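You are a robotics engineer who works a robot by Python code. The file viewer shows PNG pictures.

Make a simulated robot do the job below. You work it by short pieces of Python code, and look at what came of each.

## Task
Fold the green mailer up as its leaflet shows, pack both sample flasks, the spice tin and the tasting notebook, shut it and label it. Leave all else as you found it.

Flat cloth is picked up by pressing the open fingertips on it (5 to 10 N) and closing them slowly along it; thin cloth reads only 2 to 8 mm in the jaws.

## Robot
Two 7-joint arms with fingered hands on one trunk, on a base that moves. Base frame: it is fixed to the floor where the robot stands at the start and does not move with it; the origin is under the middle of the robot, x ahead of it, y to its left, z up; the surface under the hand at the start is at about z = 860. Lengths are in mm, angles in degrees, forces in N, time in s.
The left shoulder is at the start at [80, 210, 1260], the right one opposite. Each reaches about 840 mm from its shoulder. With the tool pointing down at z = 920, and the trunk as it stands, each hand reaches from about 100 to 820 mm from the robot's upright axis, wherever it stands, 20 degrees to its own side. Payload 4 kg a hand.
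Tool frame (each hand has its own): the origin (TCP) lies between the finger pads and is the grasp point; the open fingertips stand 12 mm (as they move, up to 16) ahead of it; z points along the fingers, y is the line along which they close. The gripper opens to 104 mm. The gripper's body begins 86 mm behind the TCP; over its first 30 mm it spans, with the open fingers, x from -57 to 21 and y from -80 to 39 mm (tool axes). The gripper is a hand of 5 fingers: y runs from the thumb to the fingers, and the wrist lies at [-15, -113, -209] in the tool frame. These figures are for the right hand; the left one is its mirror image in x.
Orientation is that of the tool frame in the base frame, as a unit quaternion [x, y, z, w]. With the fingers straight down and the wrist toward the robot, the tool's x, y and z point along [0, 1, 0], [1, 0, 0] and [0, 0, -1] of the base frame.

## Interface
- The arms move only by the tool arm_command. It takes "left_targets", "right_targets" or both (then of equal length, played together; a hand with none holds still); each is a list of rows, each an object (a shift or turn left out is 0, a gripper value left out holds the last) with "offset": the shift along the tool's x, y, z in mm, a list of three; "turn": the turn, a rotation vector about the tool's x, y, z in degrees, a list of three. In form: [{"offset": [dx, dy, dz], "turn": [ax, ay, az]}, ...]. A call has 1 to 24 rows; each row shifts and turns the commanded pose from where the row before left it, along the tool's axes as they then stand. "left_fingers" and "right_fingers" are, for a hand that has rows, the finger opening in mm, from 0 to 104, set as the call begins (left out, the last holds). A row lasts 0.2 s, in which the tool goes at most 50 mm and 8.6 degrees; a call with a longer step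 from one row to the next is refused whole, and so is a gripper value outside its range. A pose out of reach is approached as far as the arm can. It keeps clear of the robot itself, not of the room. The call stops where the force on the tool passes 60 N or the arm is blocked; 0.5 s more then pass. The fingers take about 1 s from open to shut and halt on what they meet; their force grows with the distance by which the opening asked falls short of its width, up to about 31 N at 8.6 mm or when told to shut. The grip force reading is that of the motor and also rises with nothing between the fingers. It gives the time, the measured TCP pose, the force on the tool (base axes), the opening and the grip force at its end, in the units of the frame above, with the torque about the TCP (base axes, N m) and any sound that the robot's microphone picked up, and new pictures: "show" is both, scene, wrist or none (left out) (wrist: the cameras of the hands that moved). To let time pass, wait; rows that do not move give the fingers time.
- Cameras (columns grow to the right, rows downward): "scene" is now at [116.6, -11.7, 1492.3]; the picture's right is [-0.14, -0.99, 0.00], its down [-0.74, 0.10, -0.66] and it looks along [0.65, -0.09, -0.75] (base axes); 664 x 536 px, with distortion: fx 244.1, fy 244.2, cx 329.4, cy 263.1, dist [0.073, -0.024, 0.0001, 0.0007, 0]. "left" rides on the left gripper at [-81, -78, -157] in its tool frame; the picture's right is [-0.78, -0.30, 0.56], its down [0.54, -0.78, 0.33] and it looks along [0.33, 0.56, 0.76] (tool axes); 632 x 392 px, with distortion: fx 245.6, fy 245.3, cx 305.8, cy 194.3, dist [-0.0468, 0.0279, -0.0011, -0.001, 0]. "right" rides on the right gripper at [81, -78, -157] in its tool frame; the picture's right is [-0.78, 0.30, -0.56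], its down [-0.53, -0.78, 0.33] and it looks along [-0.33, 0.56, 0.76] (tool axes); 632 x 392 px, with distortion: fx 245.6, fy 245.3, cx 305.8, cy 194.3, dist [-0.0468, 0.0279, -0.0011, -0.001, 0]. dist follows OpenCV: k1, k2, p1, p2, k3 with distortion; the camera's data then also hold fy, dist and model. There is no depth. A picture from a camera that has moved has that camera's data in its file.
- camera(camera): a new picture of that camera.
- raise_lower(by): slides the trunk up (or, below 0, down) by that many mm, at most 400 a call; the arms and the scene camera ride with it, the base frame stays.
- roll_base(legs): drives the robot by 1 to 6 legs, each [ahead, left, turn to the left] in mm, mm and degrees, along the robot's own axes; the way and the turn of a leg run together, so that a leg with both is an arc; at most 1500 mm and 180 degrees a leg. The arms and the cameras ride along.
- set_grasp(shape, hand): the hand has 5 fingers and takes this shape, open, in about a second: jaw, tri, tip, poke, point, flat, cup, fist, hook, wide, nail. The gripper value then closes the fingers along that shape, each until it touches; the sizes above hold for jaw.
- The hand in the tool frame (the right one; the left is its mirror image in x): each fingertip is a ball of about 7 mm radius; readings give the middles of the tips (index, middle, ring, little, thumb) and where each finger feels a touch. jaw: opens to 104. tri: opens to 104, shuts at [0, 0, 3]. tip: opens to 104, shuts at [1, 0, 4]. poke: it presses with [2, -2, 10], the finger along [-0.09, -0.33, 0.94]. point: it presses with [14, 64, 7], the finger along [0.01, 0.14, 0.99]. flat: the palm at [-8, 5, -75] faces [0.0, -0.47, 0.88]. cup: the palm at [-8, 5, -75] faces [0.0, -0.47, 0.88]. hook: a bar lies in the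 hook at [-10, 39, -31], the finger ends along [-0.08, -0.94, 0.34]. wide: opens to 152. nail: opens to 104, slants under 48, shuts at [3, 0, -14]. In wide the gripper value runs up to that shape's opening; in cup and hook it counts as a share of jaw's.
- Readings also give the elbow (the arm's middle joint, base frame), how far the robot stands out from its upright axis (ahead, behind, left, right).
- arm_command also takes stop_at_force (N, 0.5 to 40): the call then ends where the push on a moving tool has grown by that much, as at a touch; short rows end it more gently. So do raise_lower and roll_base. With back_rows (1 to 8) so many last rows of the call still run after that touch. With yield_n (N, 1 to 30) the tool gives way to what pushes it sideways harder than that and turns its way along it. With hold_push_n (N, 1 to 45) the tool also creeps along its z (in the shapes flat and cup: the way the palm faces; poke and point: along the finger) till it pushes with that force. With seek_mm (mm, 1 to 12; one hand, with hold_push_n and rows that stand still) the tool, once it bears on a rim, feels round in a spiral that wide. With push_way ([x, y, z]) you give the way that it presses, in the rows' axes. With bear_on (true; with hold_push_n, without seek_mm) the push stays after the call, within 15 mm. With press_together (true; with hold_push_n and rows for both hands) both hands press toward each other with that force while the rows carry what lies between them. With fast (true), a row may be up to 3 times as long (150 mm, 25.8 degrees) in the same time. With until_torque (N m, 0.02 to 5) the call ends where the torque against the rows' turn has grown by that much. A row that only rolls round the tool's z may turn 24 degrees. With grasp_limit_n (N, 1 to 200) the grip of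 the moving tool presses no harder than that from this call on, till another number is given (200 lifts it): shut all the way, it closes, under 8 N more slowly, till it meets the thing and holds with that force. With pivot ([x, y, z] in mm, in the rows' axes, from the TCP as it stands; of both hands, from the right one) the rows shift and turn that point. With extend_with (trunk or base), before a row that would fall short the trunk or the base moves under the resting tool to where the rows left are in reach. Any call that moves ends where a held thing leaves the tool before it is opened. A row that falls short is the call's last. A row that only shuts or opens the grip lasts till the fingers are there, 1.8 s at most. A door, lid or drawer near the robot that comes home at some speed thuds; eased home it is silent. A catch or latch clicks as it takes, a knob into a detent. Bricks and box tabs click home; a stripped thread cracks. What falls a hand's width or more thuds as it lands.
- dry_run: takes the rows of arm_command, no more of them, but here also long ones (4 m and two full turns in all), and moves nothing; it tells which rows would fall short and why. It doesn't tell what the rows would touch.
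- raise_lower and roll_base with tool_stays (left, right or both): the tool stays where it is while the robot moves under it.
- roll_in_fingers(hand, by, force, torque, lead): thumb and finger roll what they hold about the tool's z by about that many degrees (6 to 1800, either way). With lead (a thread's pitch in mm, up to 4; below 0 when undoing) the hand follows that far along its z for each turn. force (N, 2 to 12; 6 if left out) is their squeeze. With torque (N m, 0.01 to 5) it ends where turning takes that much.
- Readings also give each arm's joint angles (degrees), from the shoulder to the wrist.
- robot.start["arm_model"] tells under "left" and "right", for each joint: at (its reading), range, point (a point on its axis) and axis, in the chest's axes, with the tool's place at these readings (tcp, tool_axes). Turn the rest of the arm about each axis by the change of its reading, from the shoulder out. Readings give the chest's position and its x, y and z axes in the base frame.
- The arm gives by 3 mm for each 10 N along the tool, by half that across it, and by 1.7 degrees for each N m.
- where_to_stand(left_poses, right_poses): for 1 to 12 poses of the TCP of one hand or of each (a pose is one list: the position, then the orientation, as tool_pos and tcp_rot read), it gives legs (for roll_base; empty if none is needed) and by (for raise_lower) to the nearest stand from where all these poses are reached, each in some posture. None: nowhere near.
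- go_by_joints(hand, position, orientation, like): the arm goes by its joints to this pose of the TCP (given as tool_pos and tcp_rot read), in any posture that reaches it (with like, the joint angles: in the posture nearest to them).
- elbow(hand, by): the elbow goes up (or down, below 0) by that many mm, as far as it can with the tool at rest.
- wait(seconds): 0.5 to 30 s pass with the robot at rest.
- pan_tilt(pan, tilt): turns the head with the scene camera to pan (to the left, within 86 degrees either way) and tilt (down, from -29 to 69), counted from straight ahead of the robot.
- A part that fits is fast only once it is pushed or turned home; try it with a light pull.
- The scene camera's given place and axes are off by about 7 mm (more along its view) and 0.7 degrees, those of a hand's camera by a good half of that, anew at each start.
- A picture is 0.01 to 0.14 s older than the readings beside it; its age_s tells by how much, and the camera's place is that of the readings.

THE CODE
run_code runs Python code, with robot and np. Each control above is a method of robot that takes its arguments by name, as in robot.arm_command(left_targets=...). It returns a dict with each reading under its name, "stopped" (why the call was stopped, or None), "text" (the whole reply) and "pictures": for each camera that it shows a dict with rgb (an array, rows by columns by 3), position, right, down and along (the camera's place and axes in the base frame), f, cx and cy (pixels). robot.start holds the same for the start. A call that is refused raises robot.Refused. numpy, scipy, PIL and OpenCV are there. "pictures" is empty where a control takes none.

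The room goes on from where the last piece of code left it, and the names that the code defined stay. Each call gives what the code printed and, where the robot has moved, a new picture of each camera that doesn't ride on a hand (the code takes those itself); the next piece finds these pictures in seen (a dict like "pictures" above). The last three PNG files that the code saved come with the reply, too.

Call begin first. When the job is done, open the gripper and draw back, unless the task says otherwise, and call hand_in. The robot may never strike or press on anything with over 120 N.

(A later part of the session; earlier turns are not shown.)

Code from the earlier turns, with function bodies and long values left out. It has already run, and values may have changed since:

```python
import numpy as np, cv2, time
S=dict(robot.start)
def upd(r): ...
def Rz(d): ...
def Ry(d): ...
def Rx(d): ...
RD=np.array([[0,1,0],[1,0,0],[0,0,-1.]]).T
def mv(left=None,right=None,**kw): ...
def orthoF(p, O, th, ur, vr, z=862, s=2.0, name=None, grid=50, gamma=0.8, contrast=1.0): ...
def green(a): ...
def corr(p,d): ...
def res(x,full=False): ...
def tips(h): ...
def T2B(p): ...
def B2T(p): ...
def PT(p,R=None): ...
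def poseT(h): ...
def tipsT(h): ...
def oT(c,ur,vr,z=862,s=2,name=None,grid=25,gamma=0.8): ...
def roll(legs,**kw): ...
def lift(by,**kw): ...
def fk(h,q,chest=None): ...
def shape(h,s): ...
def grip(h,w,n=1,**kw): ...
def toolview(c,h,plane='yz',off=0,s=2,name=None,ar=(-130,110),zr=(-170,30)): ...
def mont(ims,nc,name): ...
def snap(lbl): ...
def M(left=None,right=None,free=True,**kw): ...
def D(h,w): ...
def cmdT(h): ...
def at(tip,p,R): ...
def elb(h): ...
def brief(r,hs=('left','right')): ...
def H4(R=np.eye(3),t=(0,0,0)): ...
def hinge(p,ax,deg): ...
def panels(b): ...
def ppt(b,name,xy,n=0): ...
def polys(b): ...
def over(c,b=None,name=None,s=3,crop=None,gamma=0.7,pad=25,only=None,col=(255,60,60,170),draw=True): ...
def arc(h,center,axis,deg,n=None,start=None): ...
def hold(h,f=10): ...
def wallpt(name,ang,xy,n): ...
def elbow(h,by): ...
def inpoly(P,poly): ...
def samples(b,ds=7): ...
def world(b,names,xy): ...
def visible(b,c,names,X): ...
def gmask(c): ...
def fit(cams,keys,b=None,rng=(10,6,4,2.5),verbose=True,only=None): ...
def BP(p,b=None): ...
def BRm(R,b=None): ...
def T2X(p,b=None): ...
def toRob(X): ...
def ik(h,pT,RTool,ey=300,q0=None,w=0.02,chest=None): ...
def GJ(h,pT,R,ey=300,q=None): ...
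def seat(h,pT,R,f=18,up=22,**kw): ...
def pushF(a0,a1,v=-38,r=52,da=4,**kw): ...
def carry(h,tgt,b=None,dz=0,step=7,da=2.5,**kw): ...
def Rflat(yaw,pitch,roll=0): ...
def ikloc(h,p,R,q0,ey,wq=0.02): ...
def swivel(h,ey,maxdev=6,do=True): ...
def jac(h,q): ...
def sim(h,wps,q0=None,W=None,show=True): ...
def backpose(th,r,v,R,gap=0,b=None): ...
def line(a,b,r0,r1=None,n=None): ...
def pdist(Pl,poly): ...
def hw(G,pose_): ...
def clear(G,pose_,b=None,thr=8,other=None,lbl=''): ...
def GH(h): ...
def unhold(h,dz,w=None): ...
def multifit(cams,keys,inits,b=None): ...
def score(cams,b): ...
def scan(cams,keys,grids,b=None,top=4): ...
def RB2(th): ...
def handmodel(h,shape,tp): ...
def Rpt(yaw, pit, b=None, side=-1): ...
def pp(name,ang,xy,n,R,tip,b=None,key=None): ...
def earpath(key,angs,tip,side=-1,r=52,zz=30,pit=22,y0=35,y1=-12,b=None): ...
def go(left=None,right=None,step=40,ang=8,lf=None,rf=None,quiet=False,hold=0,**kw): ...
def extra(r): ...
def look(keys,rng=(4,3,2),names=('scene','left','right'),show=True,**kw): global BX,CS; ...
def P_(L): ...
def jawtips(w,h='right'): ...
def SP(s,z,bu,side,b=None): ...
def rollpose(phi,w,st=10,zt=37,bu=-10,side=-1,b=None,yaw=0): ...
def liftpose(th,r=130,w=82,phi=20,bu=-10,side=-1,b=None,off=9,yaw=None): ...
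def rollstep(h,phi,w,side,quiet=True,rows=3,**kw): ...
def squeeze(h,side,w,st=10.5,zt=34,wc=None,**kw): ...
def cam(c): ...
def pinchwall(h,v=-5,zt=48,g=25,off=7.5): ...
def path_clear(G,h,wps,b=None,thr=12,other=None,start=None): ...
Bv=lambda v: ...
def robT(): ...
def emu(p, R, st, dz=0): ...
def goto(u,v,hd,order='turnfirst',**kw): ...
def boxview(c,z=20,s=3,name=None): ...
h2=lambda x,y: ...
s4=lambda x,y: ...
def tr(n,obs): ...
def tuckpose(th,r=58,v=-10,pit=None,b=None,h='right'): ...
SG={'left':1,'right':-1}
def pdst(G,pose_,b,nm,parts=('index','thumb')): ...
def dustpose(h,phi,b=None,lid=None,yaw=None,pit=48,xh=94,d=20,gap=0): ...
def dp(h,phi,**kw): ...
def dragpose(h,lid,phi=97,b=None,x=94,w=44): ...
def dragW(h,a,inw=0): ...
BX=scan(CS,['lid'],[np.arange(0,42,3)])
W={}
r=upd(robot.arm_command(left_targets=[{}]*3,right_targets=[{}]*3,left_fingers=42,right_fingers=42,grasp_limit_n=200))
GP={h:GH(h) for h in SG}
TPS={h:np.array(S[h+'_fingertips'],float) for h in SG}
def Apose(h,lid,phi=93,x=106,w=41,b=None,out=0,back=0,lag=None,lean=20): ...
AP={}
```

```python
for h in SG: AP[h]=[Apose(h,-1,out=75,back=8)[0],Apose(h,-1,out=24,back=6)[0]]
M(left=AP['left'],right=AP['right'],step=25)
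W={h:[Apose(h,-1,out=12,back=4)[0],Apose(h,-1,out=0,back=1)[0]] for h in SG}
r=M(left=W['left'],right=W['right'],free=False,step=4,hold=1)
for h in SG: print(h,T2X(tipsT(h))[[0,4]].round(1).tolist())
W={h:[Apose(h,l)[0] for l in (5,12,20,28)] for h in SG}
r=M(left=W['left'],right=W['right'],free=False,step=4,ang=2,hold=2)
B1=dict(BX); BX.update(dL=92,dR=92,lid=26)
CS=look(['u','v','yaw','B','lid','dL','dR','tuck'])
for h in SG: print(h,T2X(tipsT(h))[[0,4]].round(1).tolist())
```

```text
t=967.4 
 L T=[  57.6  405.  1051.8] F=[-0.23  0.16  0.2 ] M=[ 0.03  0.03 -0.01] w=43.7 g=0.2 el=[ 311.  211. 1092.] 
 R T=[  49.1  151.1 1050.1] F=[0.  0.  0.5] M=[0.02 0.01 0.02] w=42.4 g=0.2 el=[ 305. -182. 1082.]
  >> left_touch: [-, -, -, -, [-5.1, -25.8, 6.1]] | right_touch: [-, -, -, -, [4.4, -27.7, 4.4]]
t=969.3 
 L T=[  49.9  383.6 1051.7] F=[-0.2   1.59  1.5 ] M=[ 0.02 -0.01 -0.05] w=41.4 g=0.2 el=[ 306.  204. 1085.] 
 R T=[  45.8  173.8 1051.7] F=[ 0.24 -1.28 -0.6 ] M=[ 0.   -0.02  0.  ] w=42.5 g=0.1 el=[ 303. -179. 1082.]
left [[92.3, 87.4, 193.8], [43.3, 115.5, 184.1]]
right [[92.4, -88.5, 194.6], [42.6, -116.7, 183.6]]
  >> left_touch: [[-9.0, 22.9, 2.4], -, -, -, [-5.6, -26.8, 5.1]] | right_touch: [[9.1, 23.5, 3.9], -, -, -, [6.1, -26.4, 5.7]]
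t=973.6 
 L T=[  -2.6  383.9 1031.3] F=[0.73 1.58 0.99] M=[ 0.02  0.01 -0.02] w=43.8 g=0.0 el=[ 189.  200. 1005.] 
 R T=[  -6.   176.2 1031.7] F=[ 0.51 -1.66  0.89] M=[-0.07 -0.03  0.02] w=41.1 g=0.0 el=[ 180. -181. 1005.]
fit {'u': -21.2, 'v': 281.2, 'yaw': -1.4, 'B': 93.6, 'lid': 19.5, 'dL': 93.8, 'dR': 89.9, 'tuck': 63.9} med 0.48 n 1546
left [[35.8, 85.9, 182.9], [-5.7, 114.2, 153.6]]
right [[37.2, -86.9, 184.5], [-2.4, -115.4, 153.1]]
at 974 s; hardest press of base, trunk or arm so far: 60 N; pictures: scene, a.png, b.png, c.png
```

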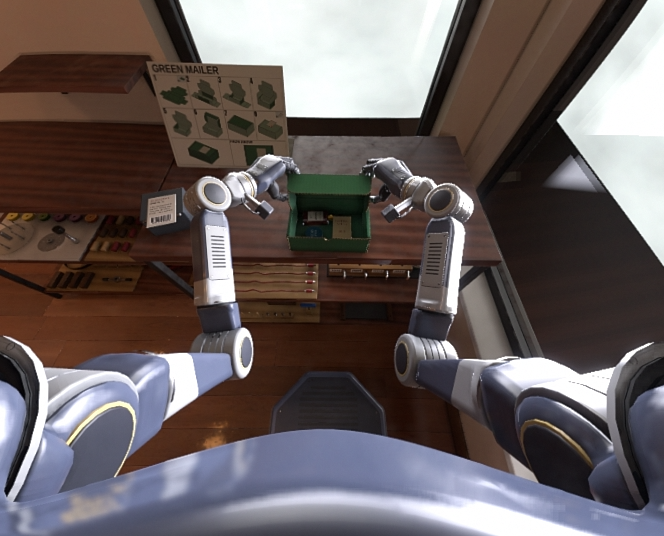

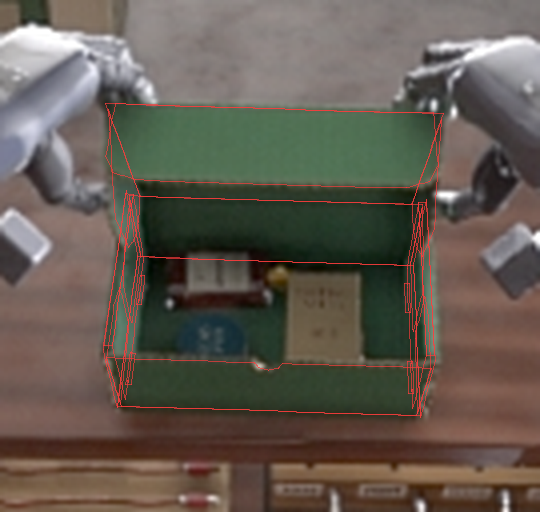

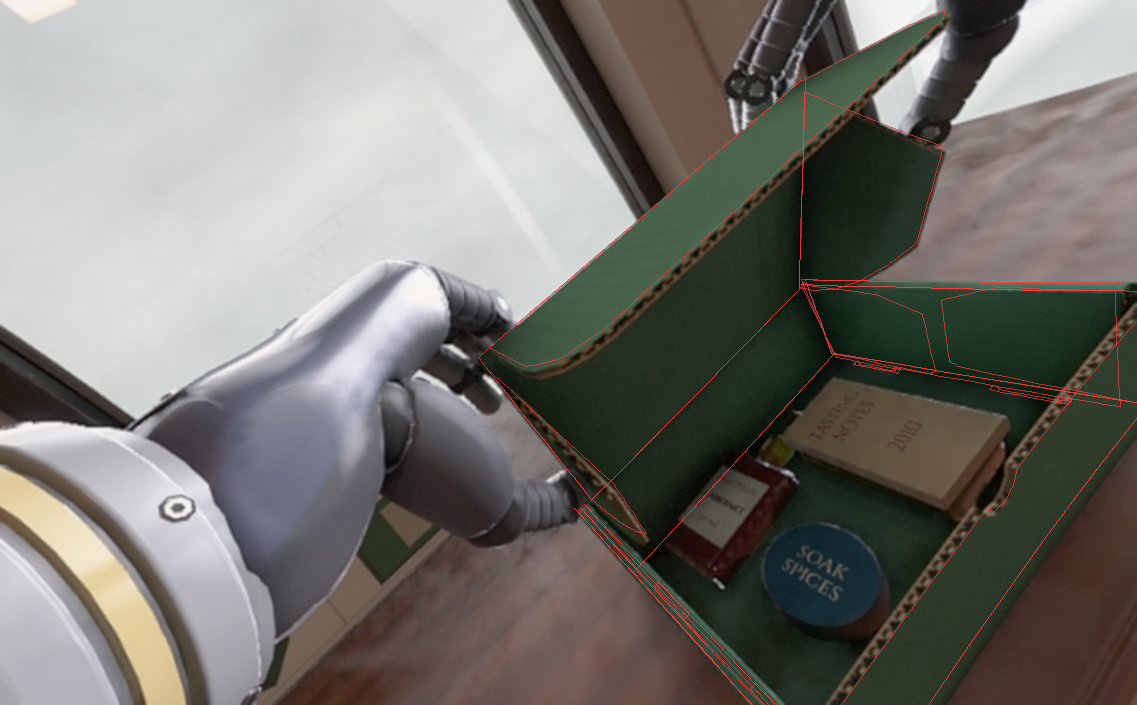

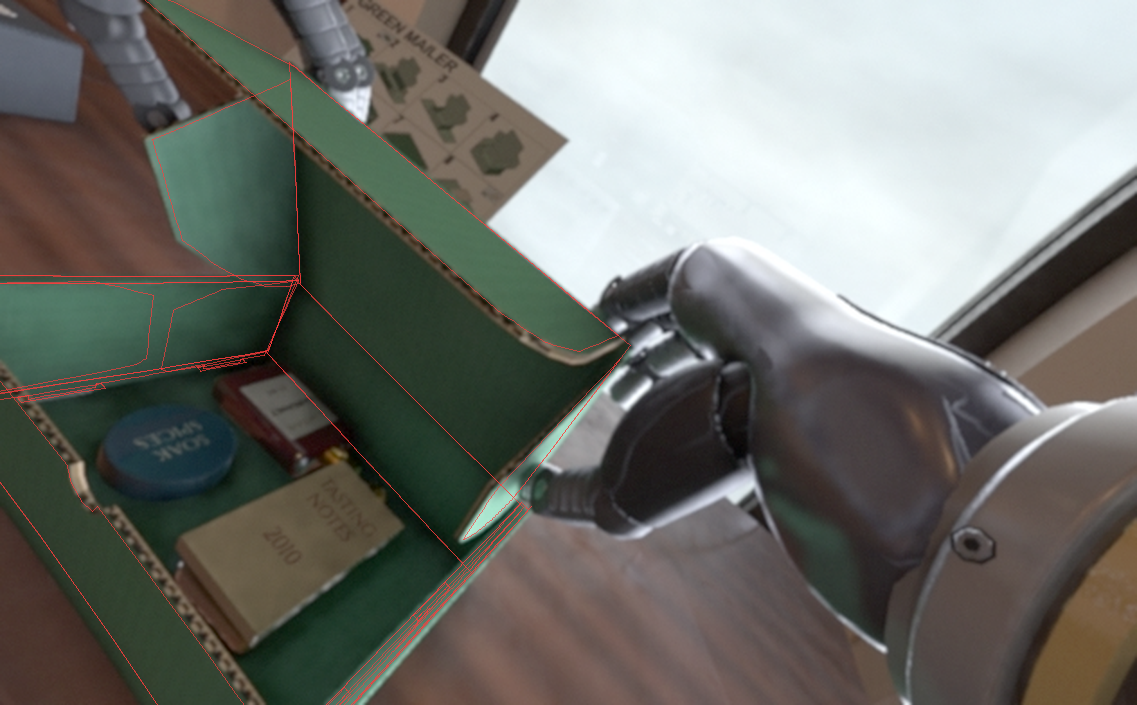

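```python
B1.update(v=281.0)
OUT={'left':-0.3,'right':-1.5}
for ls in ((34,40,46),(52,58)):
    W={h:[Apose(h,l,b=B1,out=OUT[h])[0] for l in ls] for h in SG}
    r=M(left=W['left'],right=W['right'],free=False,step=3,ang=2,hold=2)
    if r['stopped'] or max(np.linalg.norm(r[h+'_wrist_force']) for h in SG)>6: break
BX.update(dL=91,dR=91,lid=ls[-1]-8)
CS=look(['u','v','yaw','B','lid','tuck'])
for h in SG: print(h,T2X(tipsT(h))[[0,4]].round(1).tolist())
```

```text
>> left_touch: [[-9.1, 23.1, 3.7], -, -, -, [-5.6, -26.0, 6.4]] | right_touch: [-, -, -, -, [5.0, -26.1, 4.9]]
t=977.0 
 L T=[ -29.1  384.1 1004. ] F=[1.1  1.24 1.84] M=[-0.    0.02  0.  ] w=40.7 g=0.0 el=[124. 205. 985.] 
 R T=[ -31.6  178.3 1006.3] F=[-0.09 -1.2   0.52] M=[-0.01  0.02 -0.01] w=43.4 g=0.0 el=[ 116. -195.  985.]
  >> left_touch: [[-8.1, 22.5, 4.3], -, -, -, [-5.3, -25.8, 6.4]] | right_touch: [[9.9, 22.4, 4.0], -, -, -, [6.4, -25.7, 6.1]]
t=979.2 
 L T=[-40.8 383.6 985.6] F=[0.11 1.6  2.15] M=[-0.03  0.01  0.  ] w=40.3 g=0.0 el=[ 93. 204. 981.] 
 R T=[-43.3 179.5 985.3] F=[ 0.31 -1.4   0.11] M=[-0.03  0.04 -0.02] w=41.6 g=0.0 el=[  82. -203.  983.]
fit {'u': -23.0, 'v': 280.8, 'yaw': -1.2, 'B': 92.3, 'lid': 52.5, 'tuck': 63.1} med 0.55 n 1530
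left [[-6.8, 84.4, 143.4], [-30.7, 114.1, 100.9]]
right [[-5.5, -84.3, 143.4], [-29.5, -113.1, 100.6]]
at 979 s; hardest press of base, trunk or arm so far: 60 N; pictures: scene, a.png, b.png, c.png
```

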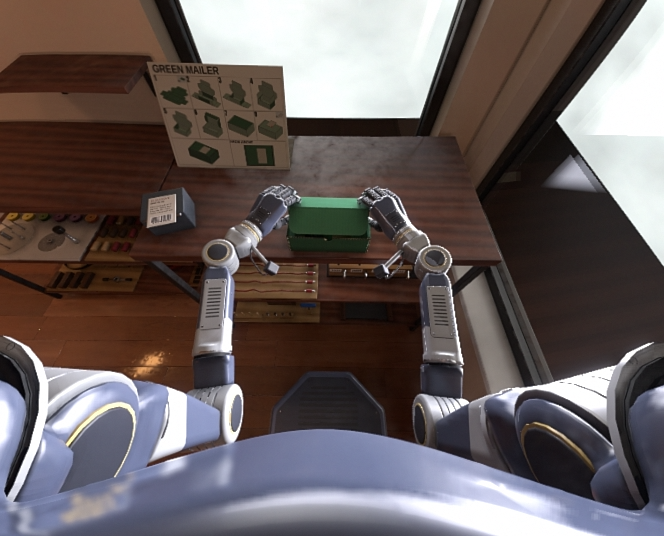

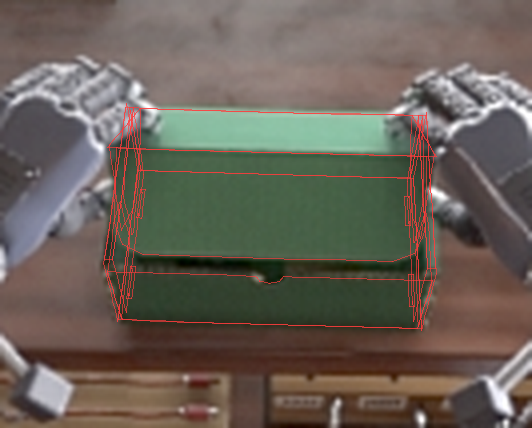

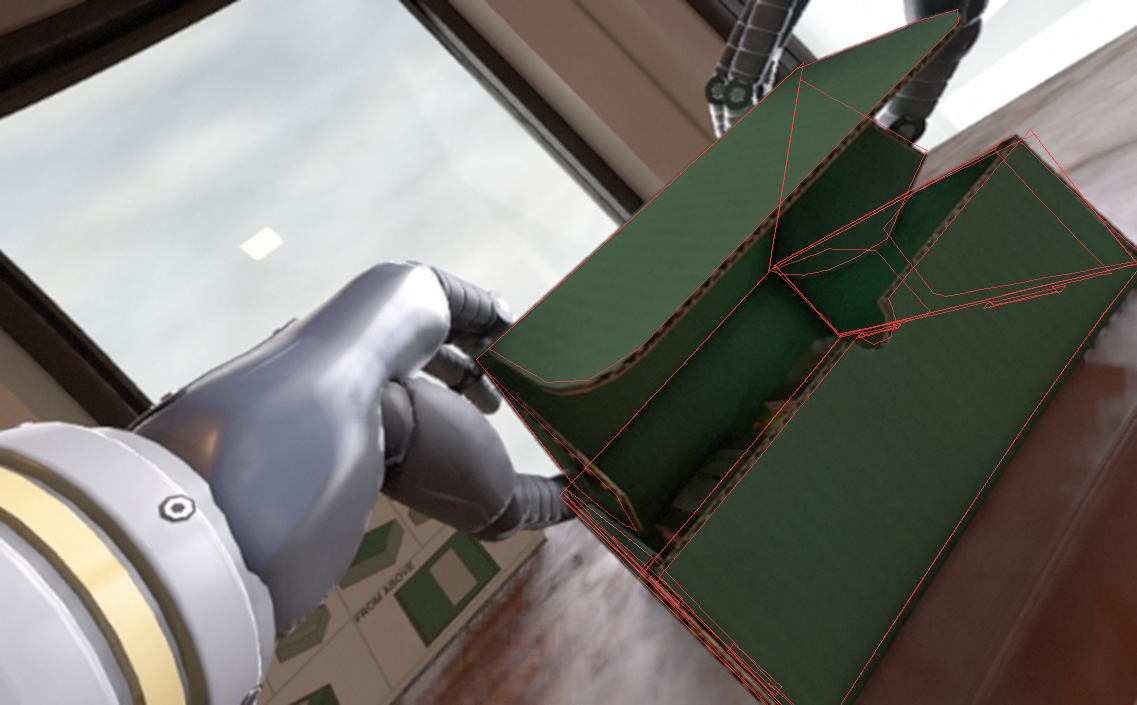

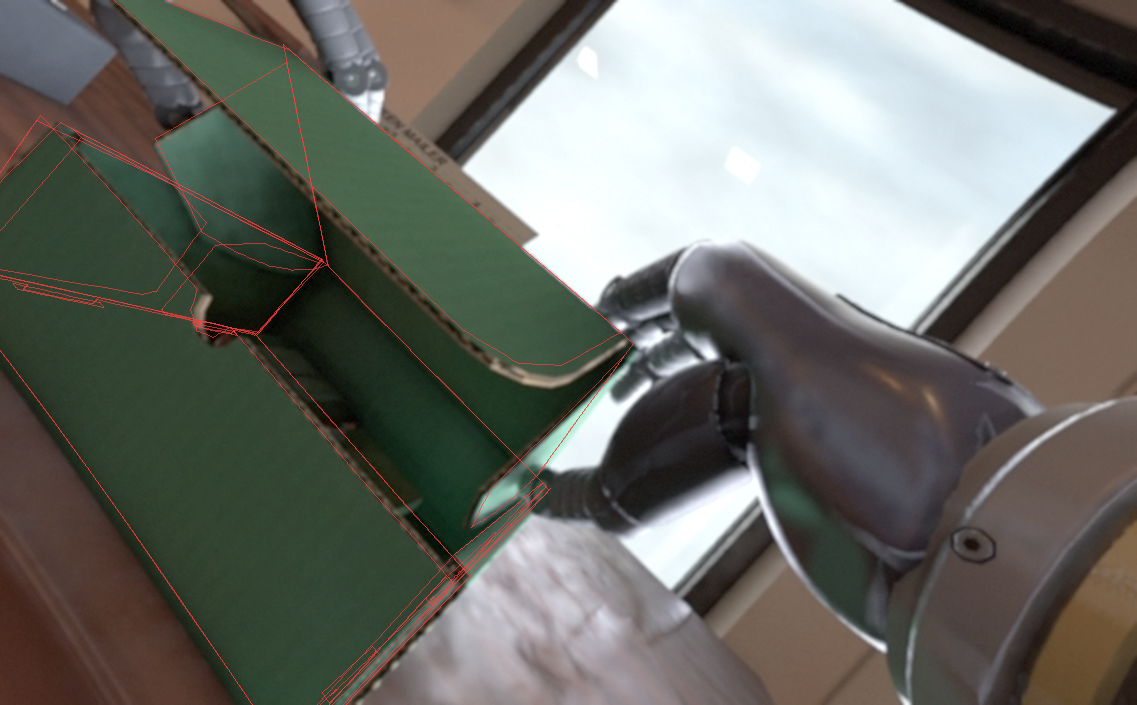

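```python
from scipy.optimize import brentq
WC=48; JT=jawtips(WC); GC=handmodel('right','jaw',JT)
def Cpose(eps,th,rt=42,b=None,up=0,v=0,yaw=0):
    bb=dict(b or BX); bb['lid']=90-eps-(bb['B']-90); bb['tuck']=th
    Pt=ppt(bb,'tuck',(301+rt,v),-8.3); A=np.linalg.inv(panels(bb)['lid'][0])
    def f(pit):
        R=BRm(Rz(yaw)@Ry(-pit)@RD,bb); P=at(JT[4],Pt,R); return (A@np.r_[P[0]+R@JT[1],1])[2]+8.3
    pit=brentq(f,-15,60); R=BRm(Rz(yaw)@Ry(-pit)@RD,bb); P=at(JT[4],Pt,R)
    return (P[0]-R[:,2]*up,R),bb,pit
OL=hw(GH('left'),poseT('left'))
for e,t in ((35,64),(35,80),(34,101),(28,101),(22,101)):
    P,bb,pit=Cpose(e,t); tip=T2X(ppt(bb,'tuck',(371,0)))
    clear(GC,P,bb,thr=9,other=OL if t==64 else None,lbl=f'{e} {t} pit {pit:.0f} th {T2X(P[0]+P[1]@JT[4]).round()} mid {T2X(P[0]+P[1]@JT[1]).round()} tucktip {tip.round()}')
print('rim',T2X(ppt(BX,'F',(-151.5,30))).round(1),'hinge',T2X(ppt(BX,'lid',(152,0))).round(1))
p,R=cmdT('right'); C0=Cpose(35,64)[0]
wr=[(p+Bv([0,-40,12]),R),(p+Bv([0,-55,70]),R),(C0[0]+Bv([0,-50,55]),C0[1]),Cpose(35,64,up=25)[0]]
path_clear(GC,'right',wr,thr=8,other=OL); sim('right',wr+[C0,Cpose(22,101)[0]])
G0=handmodel('left','jaw',jawtips(0,'left'))
def stoppose(u,v=35,z=48,lean=18): return (BP([u,v,z]),BRm(Ry(-lean)@Rz(-90)@RD))
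for u in (96,100,104):
    clear(G0,stoppose(u),dict(BX),thr=10,other=hw(GC,C0),lbl=f'stop {u}')
sim('left',[(BP([20,190,170]),BRm(Rz(-60)@Ry(-10)@RD)),stoppose(110,60,120),stoppose(100)])
```

```text
35 64 pit 8 th [-89.  -0. 149.] mid [-27. -11. 157.] tucktip [-110.    0.  128.] index-lid:-0 middle-lid:-0 ring-lid:3 thumb-tuck:-1
35 80 pit 16 th [-84.   0. 138.] mid [-23. -11. 155.] tucktip [-98.  -0. 113.] index-lid:-0 middle-lid:-0 ring-lid:3 thumb-tuck:-1
34 101 pit 21 th [-74.  -0. 125.] mid [-15. -11. 146.] tucktip [-77.  -0.  96.] index-lid:-0 middle-lid:-0 ring-lid:2 thumb-tuck:-1
28 101 pit 27 th [-78.  -0. 109.] mid [-22. -11. 137.] tucktip [-79.  -0.  80.] index-lid:-0 middle-lid:-0 ring-lid:2 thumb-tuck:-1
22 101 pit 33 th [-81.   0.  93.] mid [-27. -11. 126.] tucktip [-78.   0.  64.] index-lid:-0 middle-lid:-0 ring-lid:2 thumb-tuck:-1
rim [-84.5  30.   75.9] hinge [73.5 -0.  76.7]
  sim [ -9.   6.  22.  92.  78. -44. -86.] el [  92. -201.  983.] err 0.0
  sim [ -7.  10.  23.  99.  68. -51. -73.] el [ 114. -198.  985.] err 0.0
  sim [-34.  36.  11. 101. -24. -93.  14.] el [ 213. -115. 1030.] err 0.0
  sim [-39.  35.   9.  95. -27. -88.  22.] el [ 199. -109. 1026.] err 0.0
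  sim [-39.  32.   9.  93. -27. -84.  24.] el [ 190. -117. 1019.] err 0.0
  sim [-43.  11.   5.  94. -50. -53.  51.] el [ 111. -181.  986.] err 0.0
stop 96 cam-lid:-5 cam-tuck:-1 cam-dL:-5 index-B:-5 index-lid:-5 thumb-B:1 thumb-lid:1
stop 100 cam-lid:-3 cam-tuck:2 cam-dL:-3 index-B:-1 index-lid:-1 thumb-B:4 thumb-lid:4
stop 104 cam-lid:-1 cam-tuck:6 cam-dL:-1 index-B:3 index-lid:3 thumb-B:7 thumb-lid:7
  sim [ 13.  53.   3.  59.  43. -95. -65.] el [ 302.  259. 1086.] err 0.0
  sim [  -3.   73.   -5.   14.   44.  -72. -100.] el [ 361.  200. 1177.] err 0.0
  sim [  -6.   71.   -4.    4.   45.  -61. -107.] el [ 357.  184. 1169.] err 0.0
at 979 s; hardest press of base, trunk or arm so far: 60 N; pictures: none, as the robot has not moved
```

```python
st=(-590,420,-15)
for u,ln in ((92,6),(95,6)):
    clear(G0,stoppose(u,v=38,z=50,lean=ln),dict(BX),thr=10,other=hw(GC,C0),lbl=f'stop {u}')
q,e,el,wr_=ik('left',*emu(*stoppose(95,38,50,6),st),210); print(np.round(q),e,el.round())
q,e,el,wr_=ik('left',*emu(*stoppose(110,60,130,6),st),210); print(np.round(q),e,el.round())
q,e,el,wr_=ik('left',*emu(*poseT('left'),st),210); print(np.round(q),e,el.round())
for P in (C0,Cpose(22,101)[0]):
    q,e,el,wr_=ik('right',*emu(*P,st),200); print(np.round(q),e,el.round())
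M(right=wr[:2],step=12,rf=WC)
CS=look(['u','v','yaw','B','lid','tuck'],show=False)
```

```text
stop 92 index-B:-1 index-lid:-1 thumb-B:4 thumb-lid:4
stop 95 index-B:2 index-lid:2 thumb-B:7 thumb-lid:7
[ -1.  61. -10.  25.  44. -71. -81.] 2.404323753877496e-13 [ 334.  210. 1122.]
[ -0.  66.  -1.  30.  36. -82. -78.] 1.5583418786108402e-13 [ 347.  210. 1145.]
[  2.  -7.  -6. 101.  66. -15. -76.] 1.2940463918576154e-12 [ 24. 210. 988.]
[ -8.  30. -25. 100.  -3. -84.  20.] 3.218688008503854e-13 [ 216. -200. 1014.]
[-51.   5.  22. 102. -24. -39.  23.] 2.604892696897332e-13 [  81. -200.  983.]
  >> left_touch: [[-7.1, 22.7, 4.0], -, -, -, [-6.2, -26.0, 5.8]]
t=981.4 
 R T=[ -43.7  123.9 1054.7] F=[ 0.64 -0.18  0.  ] M=[0.04 0.01 0.01] w=48.1 g=0.1 el=[ 115. -197.  985.]
fit {'u': -22.1, 'v': 280.3, 'yaw': -1.2, 'B': 92.8, 'lid': 51.4, 'tuck': 63.3} med 0.39 n 1295
at 981 s; hardest press of base, trunk or arm so far: 60 N; pictures: scene
```

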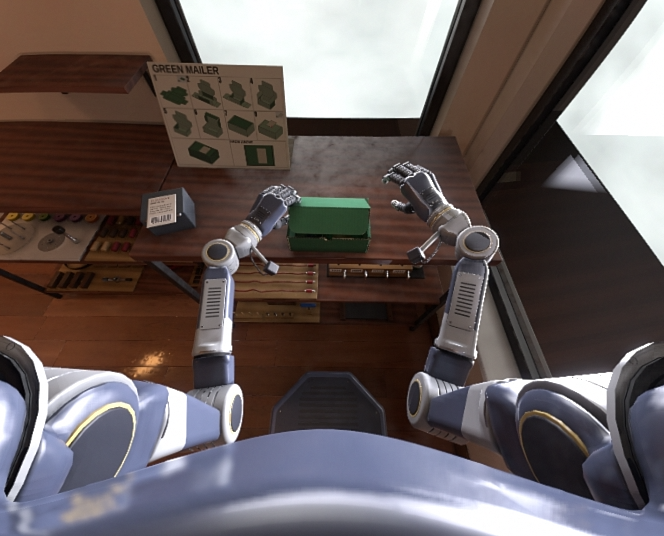

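```python
print(S['right_fingertips'])
JT=np.array(S['right_fingertips'],float); GC=GH('right')
C0=Cpose(35.5,64)[0]
wr=[(C0[0]+Bv([0,-50,60]),C0[1]),Cpose(35.5,64,up=25)[0]]
OL=hw(GH('left'),poseT('left')); path_clear(GC,'right',wr,thr=8,other=OL)
M(right=wr,step=20)
r=M(right=Cpose(35,65)[0],free=False,step=4,hold=2)
p,R=cmdT('left')
wl=[(p+Bv([0,40,12]),R),(p+Bv([10,90,80]),R),(BP([20,230,200]),BRm(Rz(-45)@Ry(-10)@RD))]
sim('left',wl); M(left=wl[:1],step=10,quiet=True); M(left=wl[1:],lf=0)
CS=look(['u','v','yaw','B','lid','tuck']); brief(S)
```

```text
[[5.5, 30.7, 4.0], [-11.0, 31.3, 3.3], [-26.1, 31.8, 0.0], [-43.1, 33.8, -11.3], [0.3, -31.8, 2.8]]
  >> left_touch: [[-7.9, 23.1, 4.8], -, -, -, [-5.3, -26.1, 4.9]]
t=985.0 
 R T=[ -83.5  282.  1041.7] F=[-0.33  0.14  0.3 ] M=[ 0.01  0.   -0.01] w=48.0 g=0.1 el=[ 201. -105. 1028.]
  >> left_touch: [[-8.3, 21.4, 4.9], -, -, -, [-5.6, -25.9, 5.2]] | right_touch: [-, [-13.3, 29.7, 11.8], -, -, [0.0, -29.9, 9.5]]
t=987.3 
 R T=[ -80.1  280.5 1016.1] F=[-0.17  0.19  1.21] M=[ 0.   -0.02 -0.01] w=49.1 g=0.0 el=[ 191. -119. 1019.]
  sim [  1.   8.  14.  89.  79. -49. -88.] el [105. 207. 984.] err 0.0
  sim [  7.  17.  16.  93.  72. -61. -75.] el [151. 215. 991.] err 0.0
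  sim [ 15.  51.   3.  68.  38. -94. -52.] el [ 295.  268. 1080.] err 0.0
  >> right_touch: [-, [-13.4, 29.3, 11.3], -, -, [0.2, -28.7, 9.9]]
  >> right_touch: [-, -, -, -, [0.6, -29.5, 9.8]]
t=991.4 
 L T=[   2.9  510.2 1059.3] F=[-0.42 -0.49 -0.5 ] M=[ 0.02 -0.01 -0.05] w=0.0 g=30.9 el=[ 295.  269. 1080.]
fit {'u': -24.6, 'v': 279.0, 'yaw': -1.0, 'B': 91.5, 'lid': 53.9, 'tuck': 65.5} med 0.42 n 1088
t=991.4 
 L T=[   2.9  510.2 1059.3] F=[ 0.5   0.87 -0.01] M=[ 0.02 -0.01 -0.05] w=0.0 g=30.9 el=[ 295.  269. 1080.] 
 R T=[ -80.   280.6 1016. ] F=[-0.17  0.19  1.21] M=[0.01 0.02 0.02] w=48.1 g=0.0 el=[ 186. -115. 1018.]
at 991 s; hardest press of base, trunk or arm so far: 60 N; pictures: scene, a.png, b.png, c.png
```

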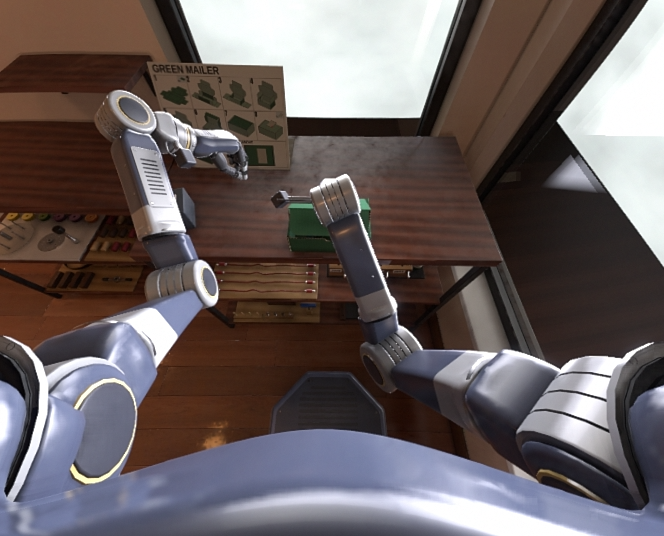

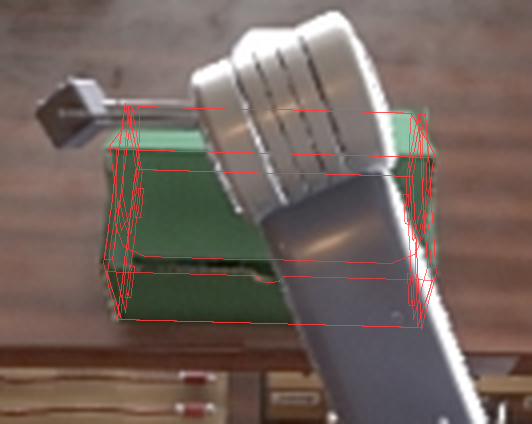

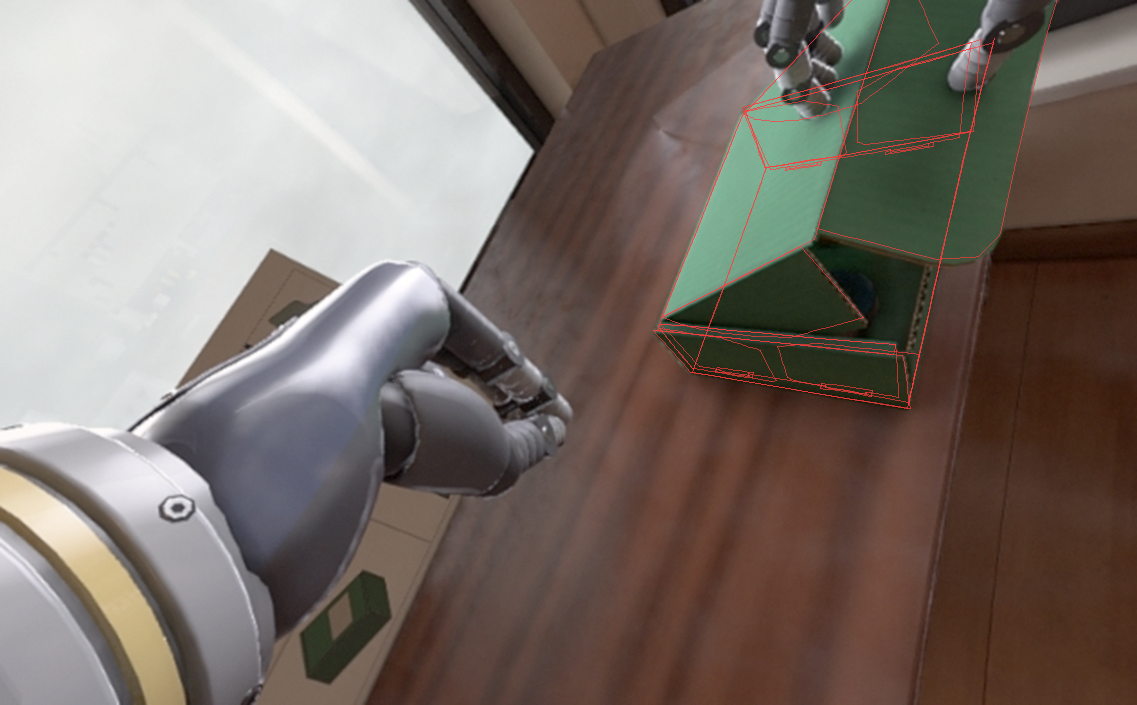

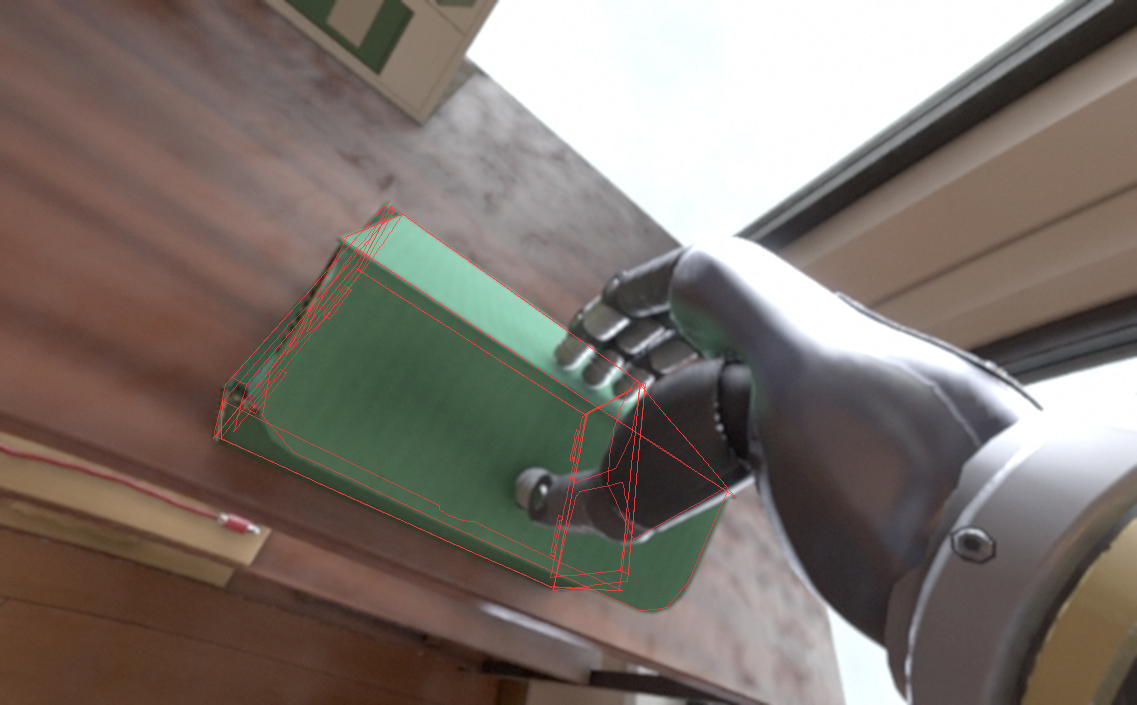

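```python
before={h:poseT(h) for h in SG}
r=goto(-590,420,-15,order='movefirst',tool_stays='both'); brief(r)
for h in SG: print(h,(poseT(h)[0]-before[h][0]).round(1),S[h+'_joint angles'])
CS=look(['u','v','yaw','B','lid','tuck'])
OR_=hw(GH('right'),poseT('right')); G0=GH('left')
wl=[stoppose(120,110,150,6),stoppose(112,45,120,6),stoppose(108,38,50,6)]
path_clear(G0,'left',wl,thr=12,other=OR_); sim('left',wl+[stoppose(95,38,50,6)])
sim('right',[Cpose(35,80)[0],Cpose(34,101)[0],Cpose(22,101)[0]])
```

```text
base T [-587.91  423.89    0.  ] -14.700000000000001 None [598.0, 270.0, 381.0, 299.0]
t=997.4 
 L T=[   2.9  508.8 1060.5] F=[ 0.02 -0.1  -0.1 ] M=[ 0.   -0.01  0.02] w=0.0 g=31.2 el=[ 239.  241. 1032.] 
 R T=[ -80.3  279.6 1016.9] F=[0.34 0.37 0.1 ] M=[0.01 0.01 0.  ] w=48.6 g=0.1 el=[ 179. -135. 1011.]
left [-0.  -1.4  1.2] [13.9, 35.9, 6.2, 96.8, 31.9, -97.8, -37.0]
right [-0.3 -1.   0.9] [-35.9, 28.2, 11.9, 99.9, -12.5, -82.4, 6.0]
fit {'u': -24.1, 'v': 279.0, 'yaw': -1.1, 'B': 90.9, 'lid': 54.6, 'tuck': 65.6} med 0.43 n 1137
  sim [  6.  67.  -5.  33.  40. -87. -79.] el [ 348.  234. 1148.] err 0.0
  sim [ -1.  67.  -5.  27.  39. -78. -77.] el [ 350.  203. 1150.] err 0.0
  sim [ -3.  66.  -5.  16.  40. -68. -84.] el [ 346.  196. 1142.] err 0.0
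  sim [ -2.  61.  -5.  26.  40. -71. -81.] el [ 333.  198. 1120.] err 0.0
  sim [-37.  22.  12. 102. -13. -72.   8.] el [ 154. -154.  999.] err 0.0
  sim [-37.  18.  12. 101. -14. -62.  10.] el [ 137. -166.  993.] err 0.0
  sim [-40.   5.  11. 102. -23. -40.  22.] el [  82. -206.  984.] err 0.0
at 997 s; hardest press of base, trunk or arm so far: 60 N; pictures: scene, a.png, b.png, c.png
```

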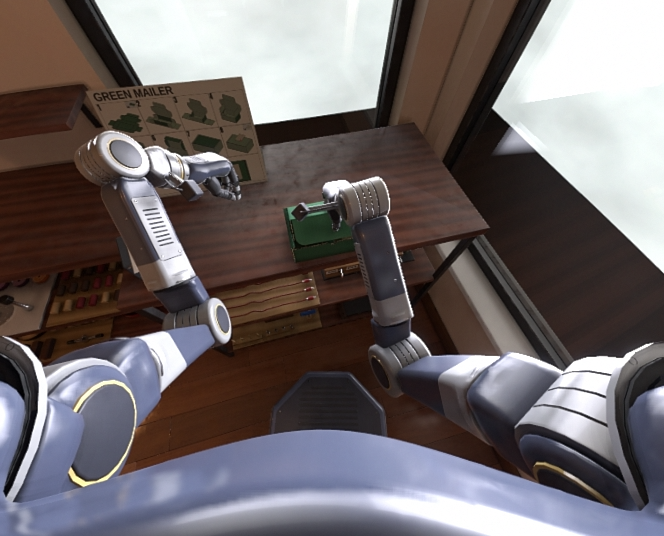

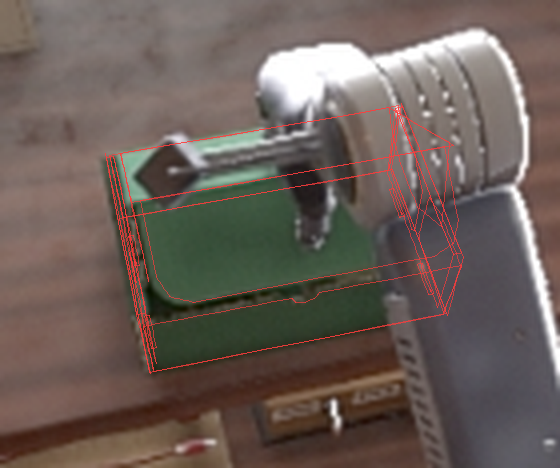

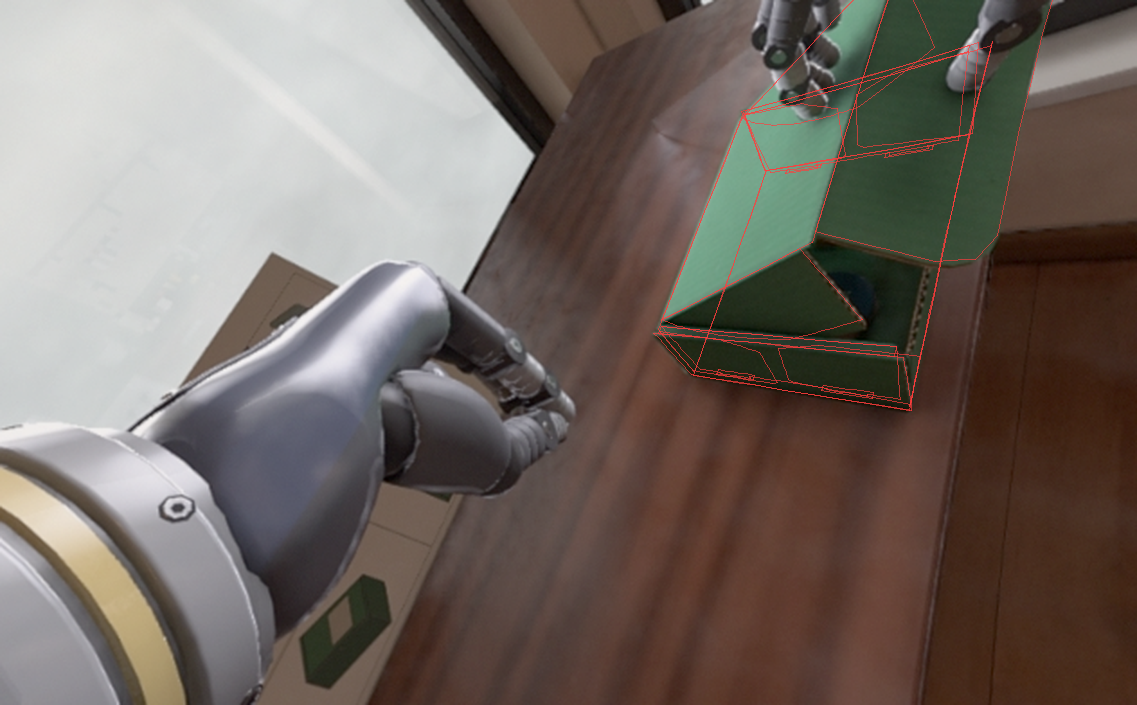

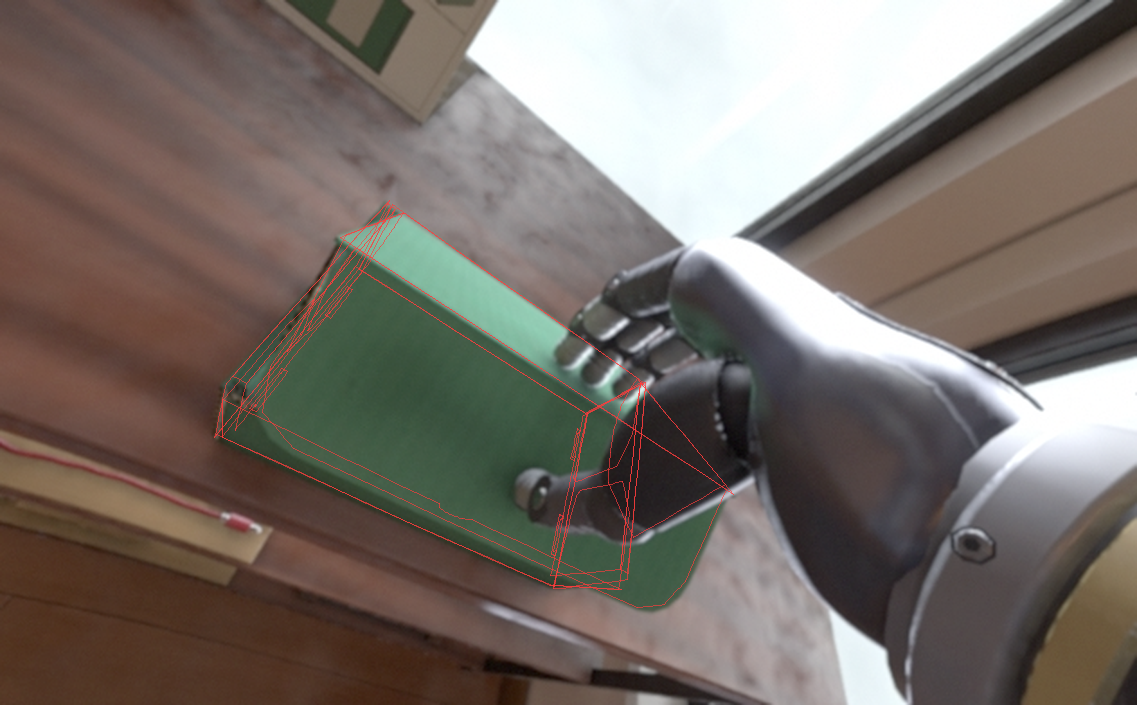

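```python
wl=[stoppose(110,120,160,6),stoppose(108,45,120,6),stoppose(104,38,50,6)]
M(left=wl,step=25)
r=M(left=stoppose(96,38,50,6),step=3,free=False,hold=1)
BC=dict(BX,B=89.5)
r=M(right=[Cpose(35,t,b=BC)[0] for t in (72,80,88,95)]+[Cpose(34,101,b=BC)[0]],free=False,step=3,ang=2,hold=2); brief(r,['left'])
BX.update(tuck=97,B=89.5,lid=56)
CS=look(['u','v','yaw','B','lid','tuck','F'])
print('tucktip',T2X(ppt(BX,'tuck',(371,0))).round(1),'rim',T2X(ppt(BX,'F',(-151.5,30))).round(1), T2X(tipsT('right'))[[1,4]].round(1))
```

```text
>> right_touch: [-, -, -, -, [0.5, -28.8, 10.0]]
t=1000.5 
 L T=[ 81.5 314.  909.2] F=[-0.26  0.87 -0.3 ] M=[0.02 0.02 0.03] w=0.0 g=31.2 el=[ 341.  197. 1133.]
  >> right_touch: [-, -, -, -, [0.5, -28.9, 10.6]]
t=1001.5 
 L T=[ 72.2 314.6 910.9] F=[-0.79 -0.15  0.4 ] M=[ 0.02 -0.04 -0.02] w=0.0 g=30.9 el=[ 330.  197. 1116.]
  >> left_touch: [[-9.1, 15.9, -18.8], -, -, -, -] | right_touch: [-, -, -, -, [0.6, -27.7, 6.7]]
t=1004.0 
 R T=[-66.8 280.2 998.1] F=[-3.47  0.29  2.68] M=[-0.04  0.14  0.04] w=49.0 g=0.0 el=[ 138. -168.  993.]
t=1004.0 
 L T=[ 72.2 314.6 911.3] F=[1.36 0.   0.27] M=[0.   0.04 0.01] w=0.0 g=30.7 el=[ 330.  197. 1119.]
fit {'u': -24.0, 'v': 279.6, 'yaw': -0.7, 'B': 89.9, 'lid': 56.0, 'tuck': 89.8, 'F': 85.8} med 0.36 n 912
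tucktip [-86.2  -0.  102.5] rim [-82.   30.   76.1] [[-13.7 -11.3 146.3]
 [-71.5   0.2 124.2]]
at 1004 s; hardest press of base, trunk or arm so far: 60 N; pictures: scene, a.png, b.png, c.png
```

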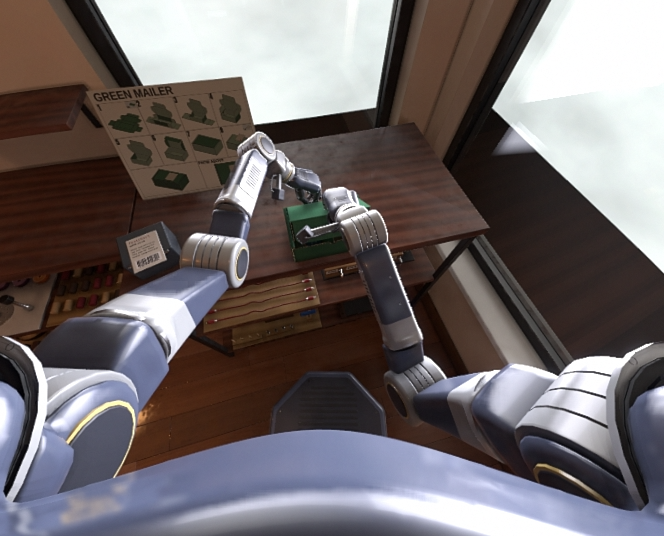

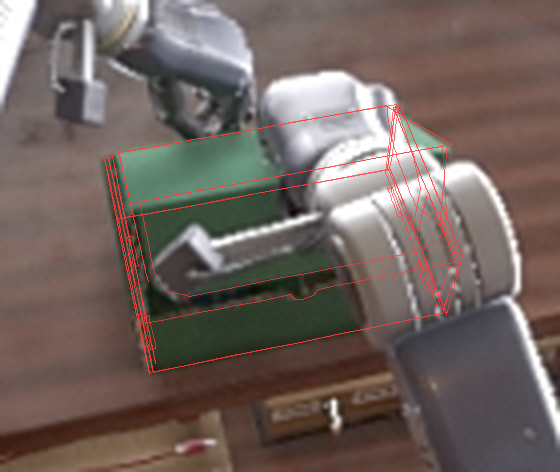

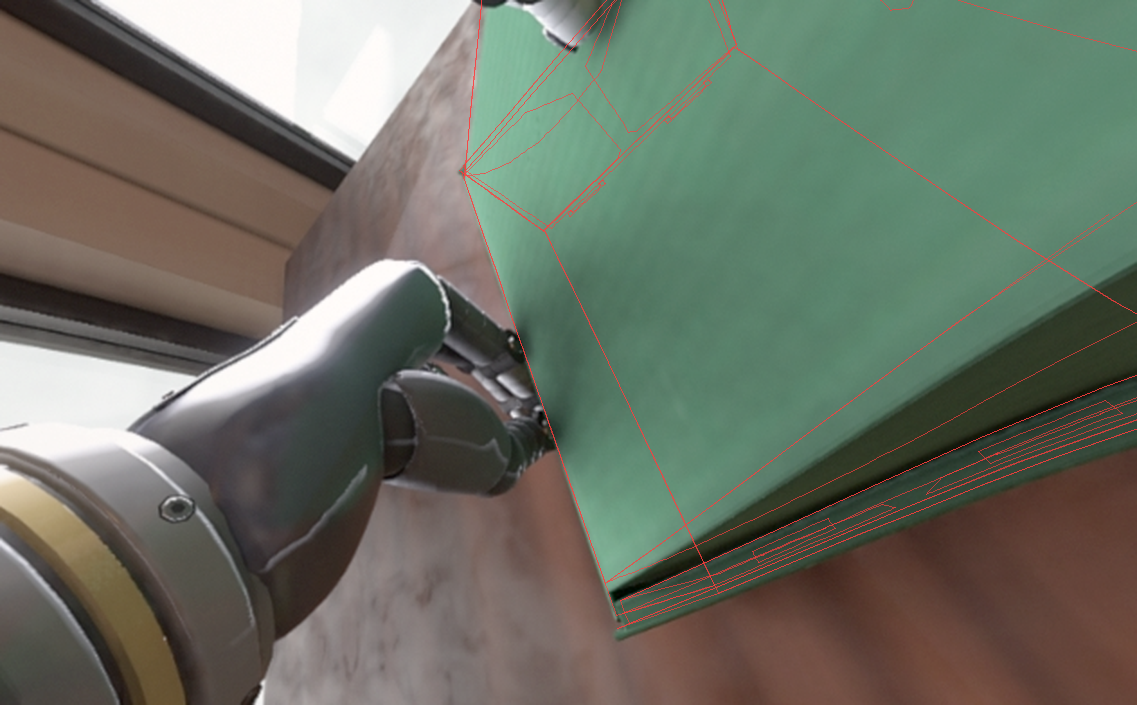

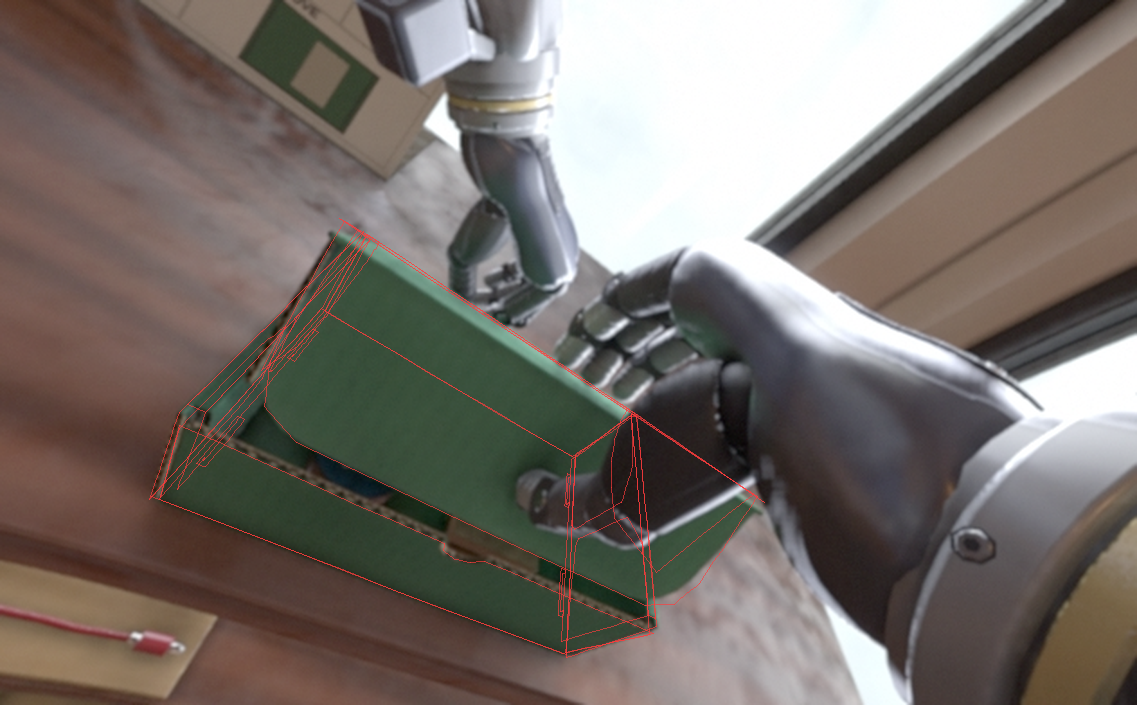

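```python
BX=scan(CS,['lid','tuck'],[np.arange(54,66,1.5),np.arange(86,110,3)])
BX=fit(CS,['u','v','yaw','B','lid','tuck','F'],rng=(2.5,2,1.5))
over(CS[1],name='a.png',s=1.8); over(CS[2],name='b.png',s=3,crop=(60,100,460,392))
print('tucktip',T2X(ppt(BX,'tuck',(371,0))).round(1),'rim',T2X(ppt(BX,'F',(-151.5,30))).round(1))
A=np.linalg.inv(panels(BX)['tuck'][0]); print('thumb in tuck frame',(A@np.r_[tipsT('right')[4],1]).round(1))
A=np.linalg.inv(panels(BX)['lid'][0]); print('mid in lid frame',(A@np.r_[tipsT('right')[1],1]).round(1))
```

```text
[(591, [57.0, 92.0]), (586, [57.0, 95.0]), (584, [57.0, 89.0]), (581, [57.0, 86.0])]
fit {'u': -24.0, 'v': 279.6, 'yaw': -0.7, 'B': 89.8, 'lid': 57.9, 'tuck': 95.3, 'F': 85.8} med 0.28 n 910
tucktip [-81.  -0.  94.] rim [-82.   30.   76.1]
thumb in tuck frame [339.9   0.2  -5.3   1. ]
mid in lid frame [265.6 -11.3 -10.4   1. ]
at 1004 s; hardest press of base, trunk or arm so far: 60 N; pictures: a.png, b.png
```

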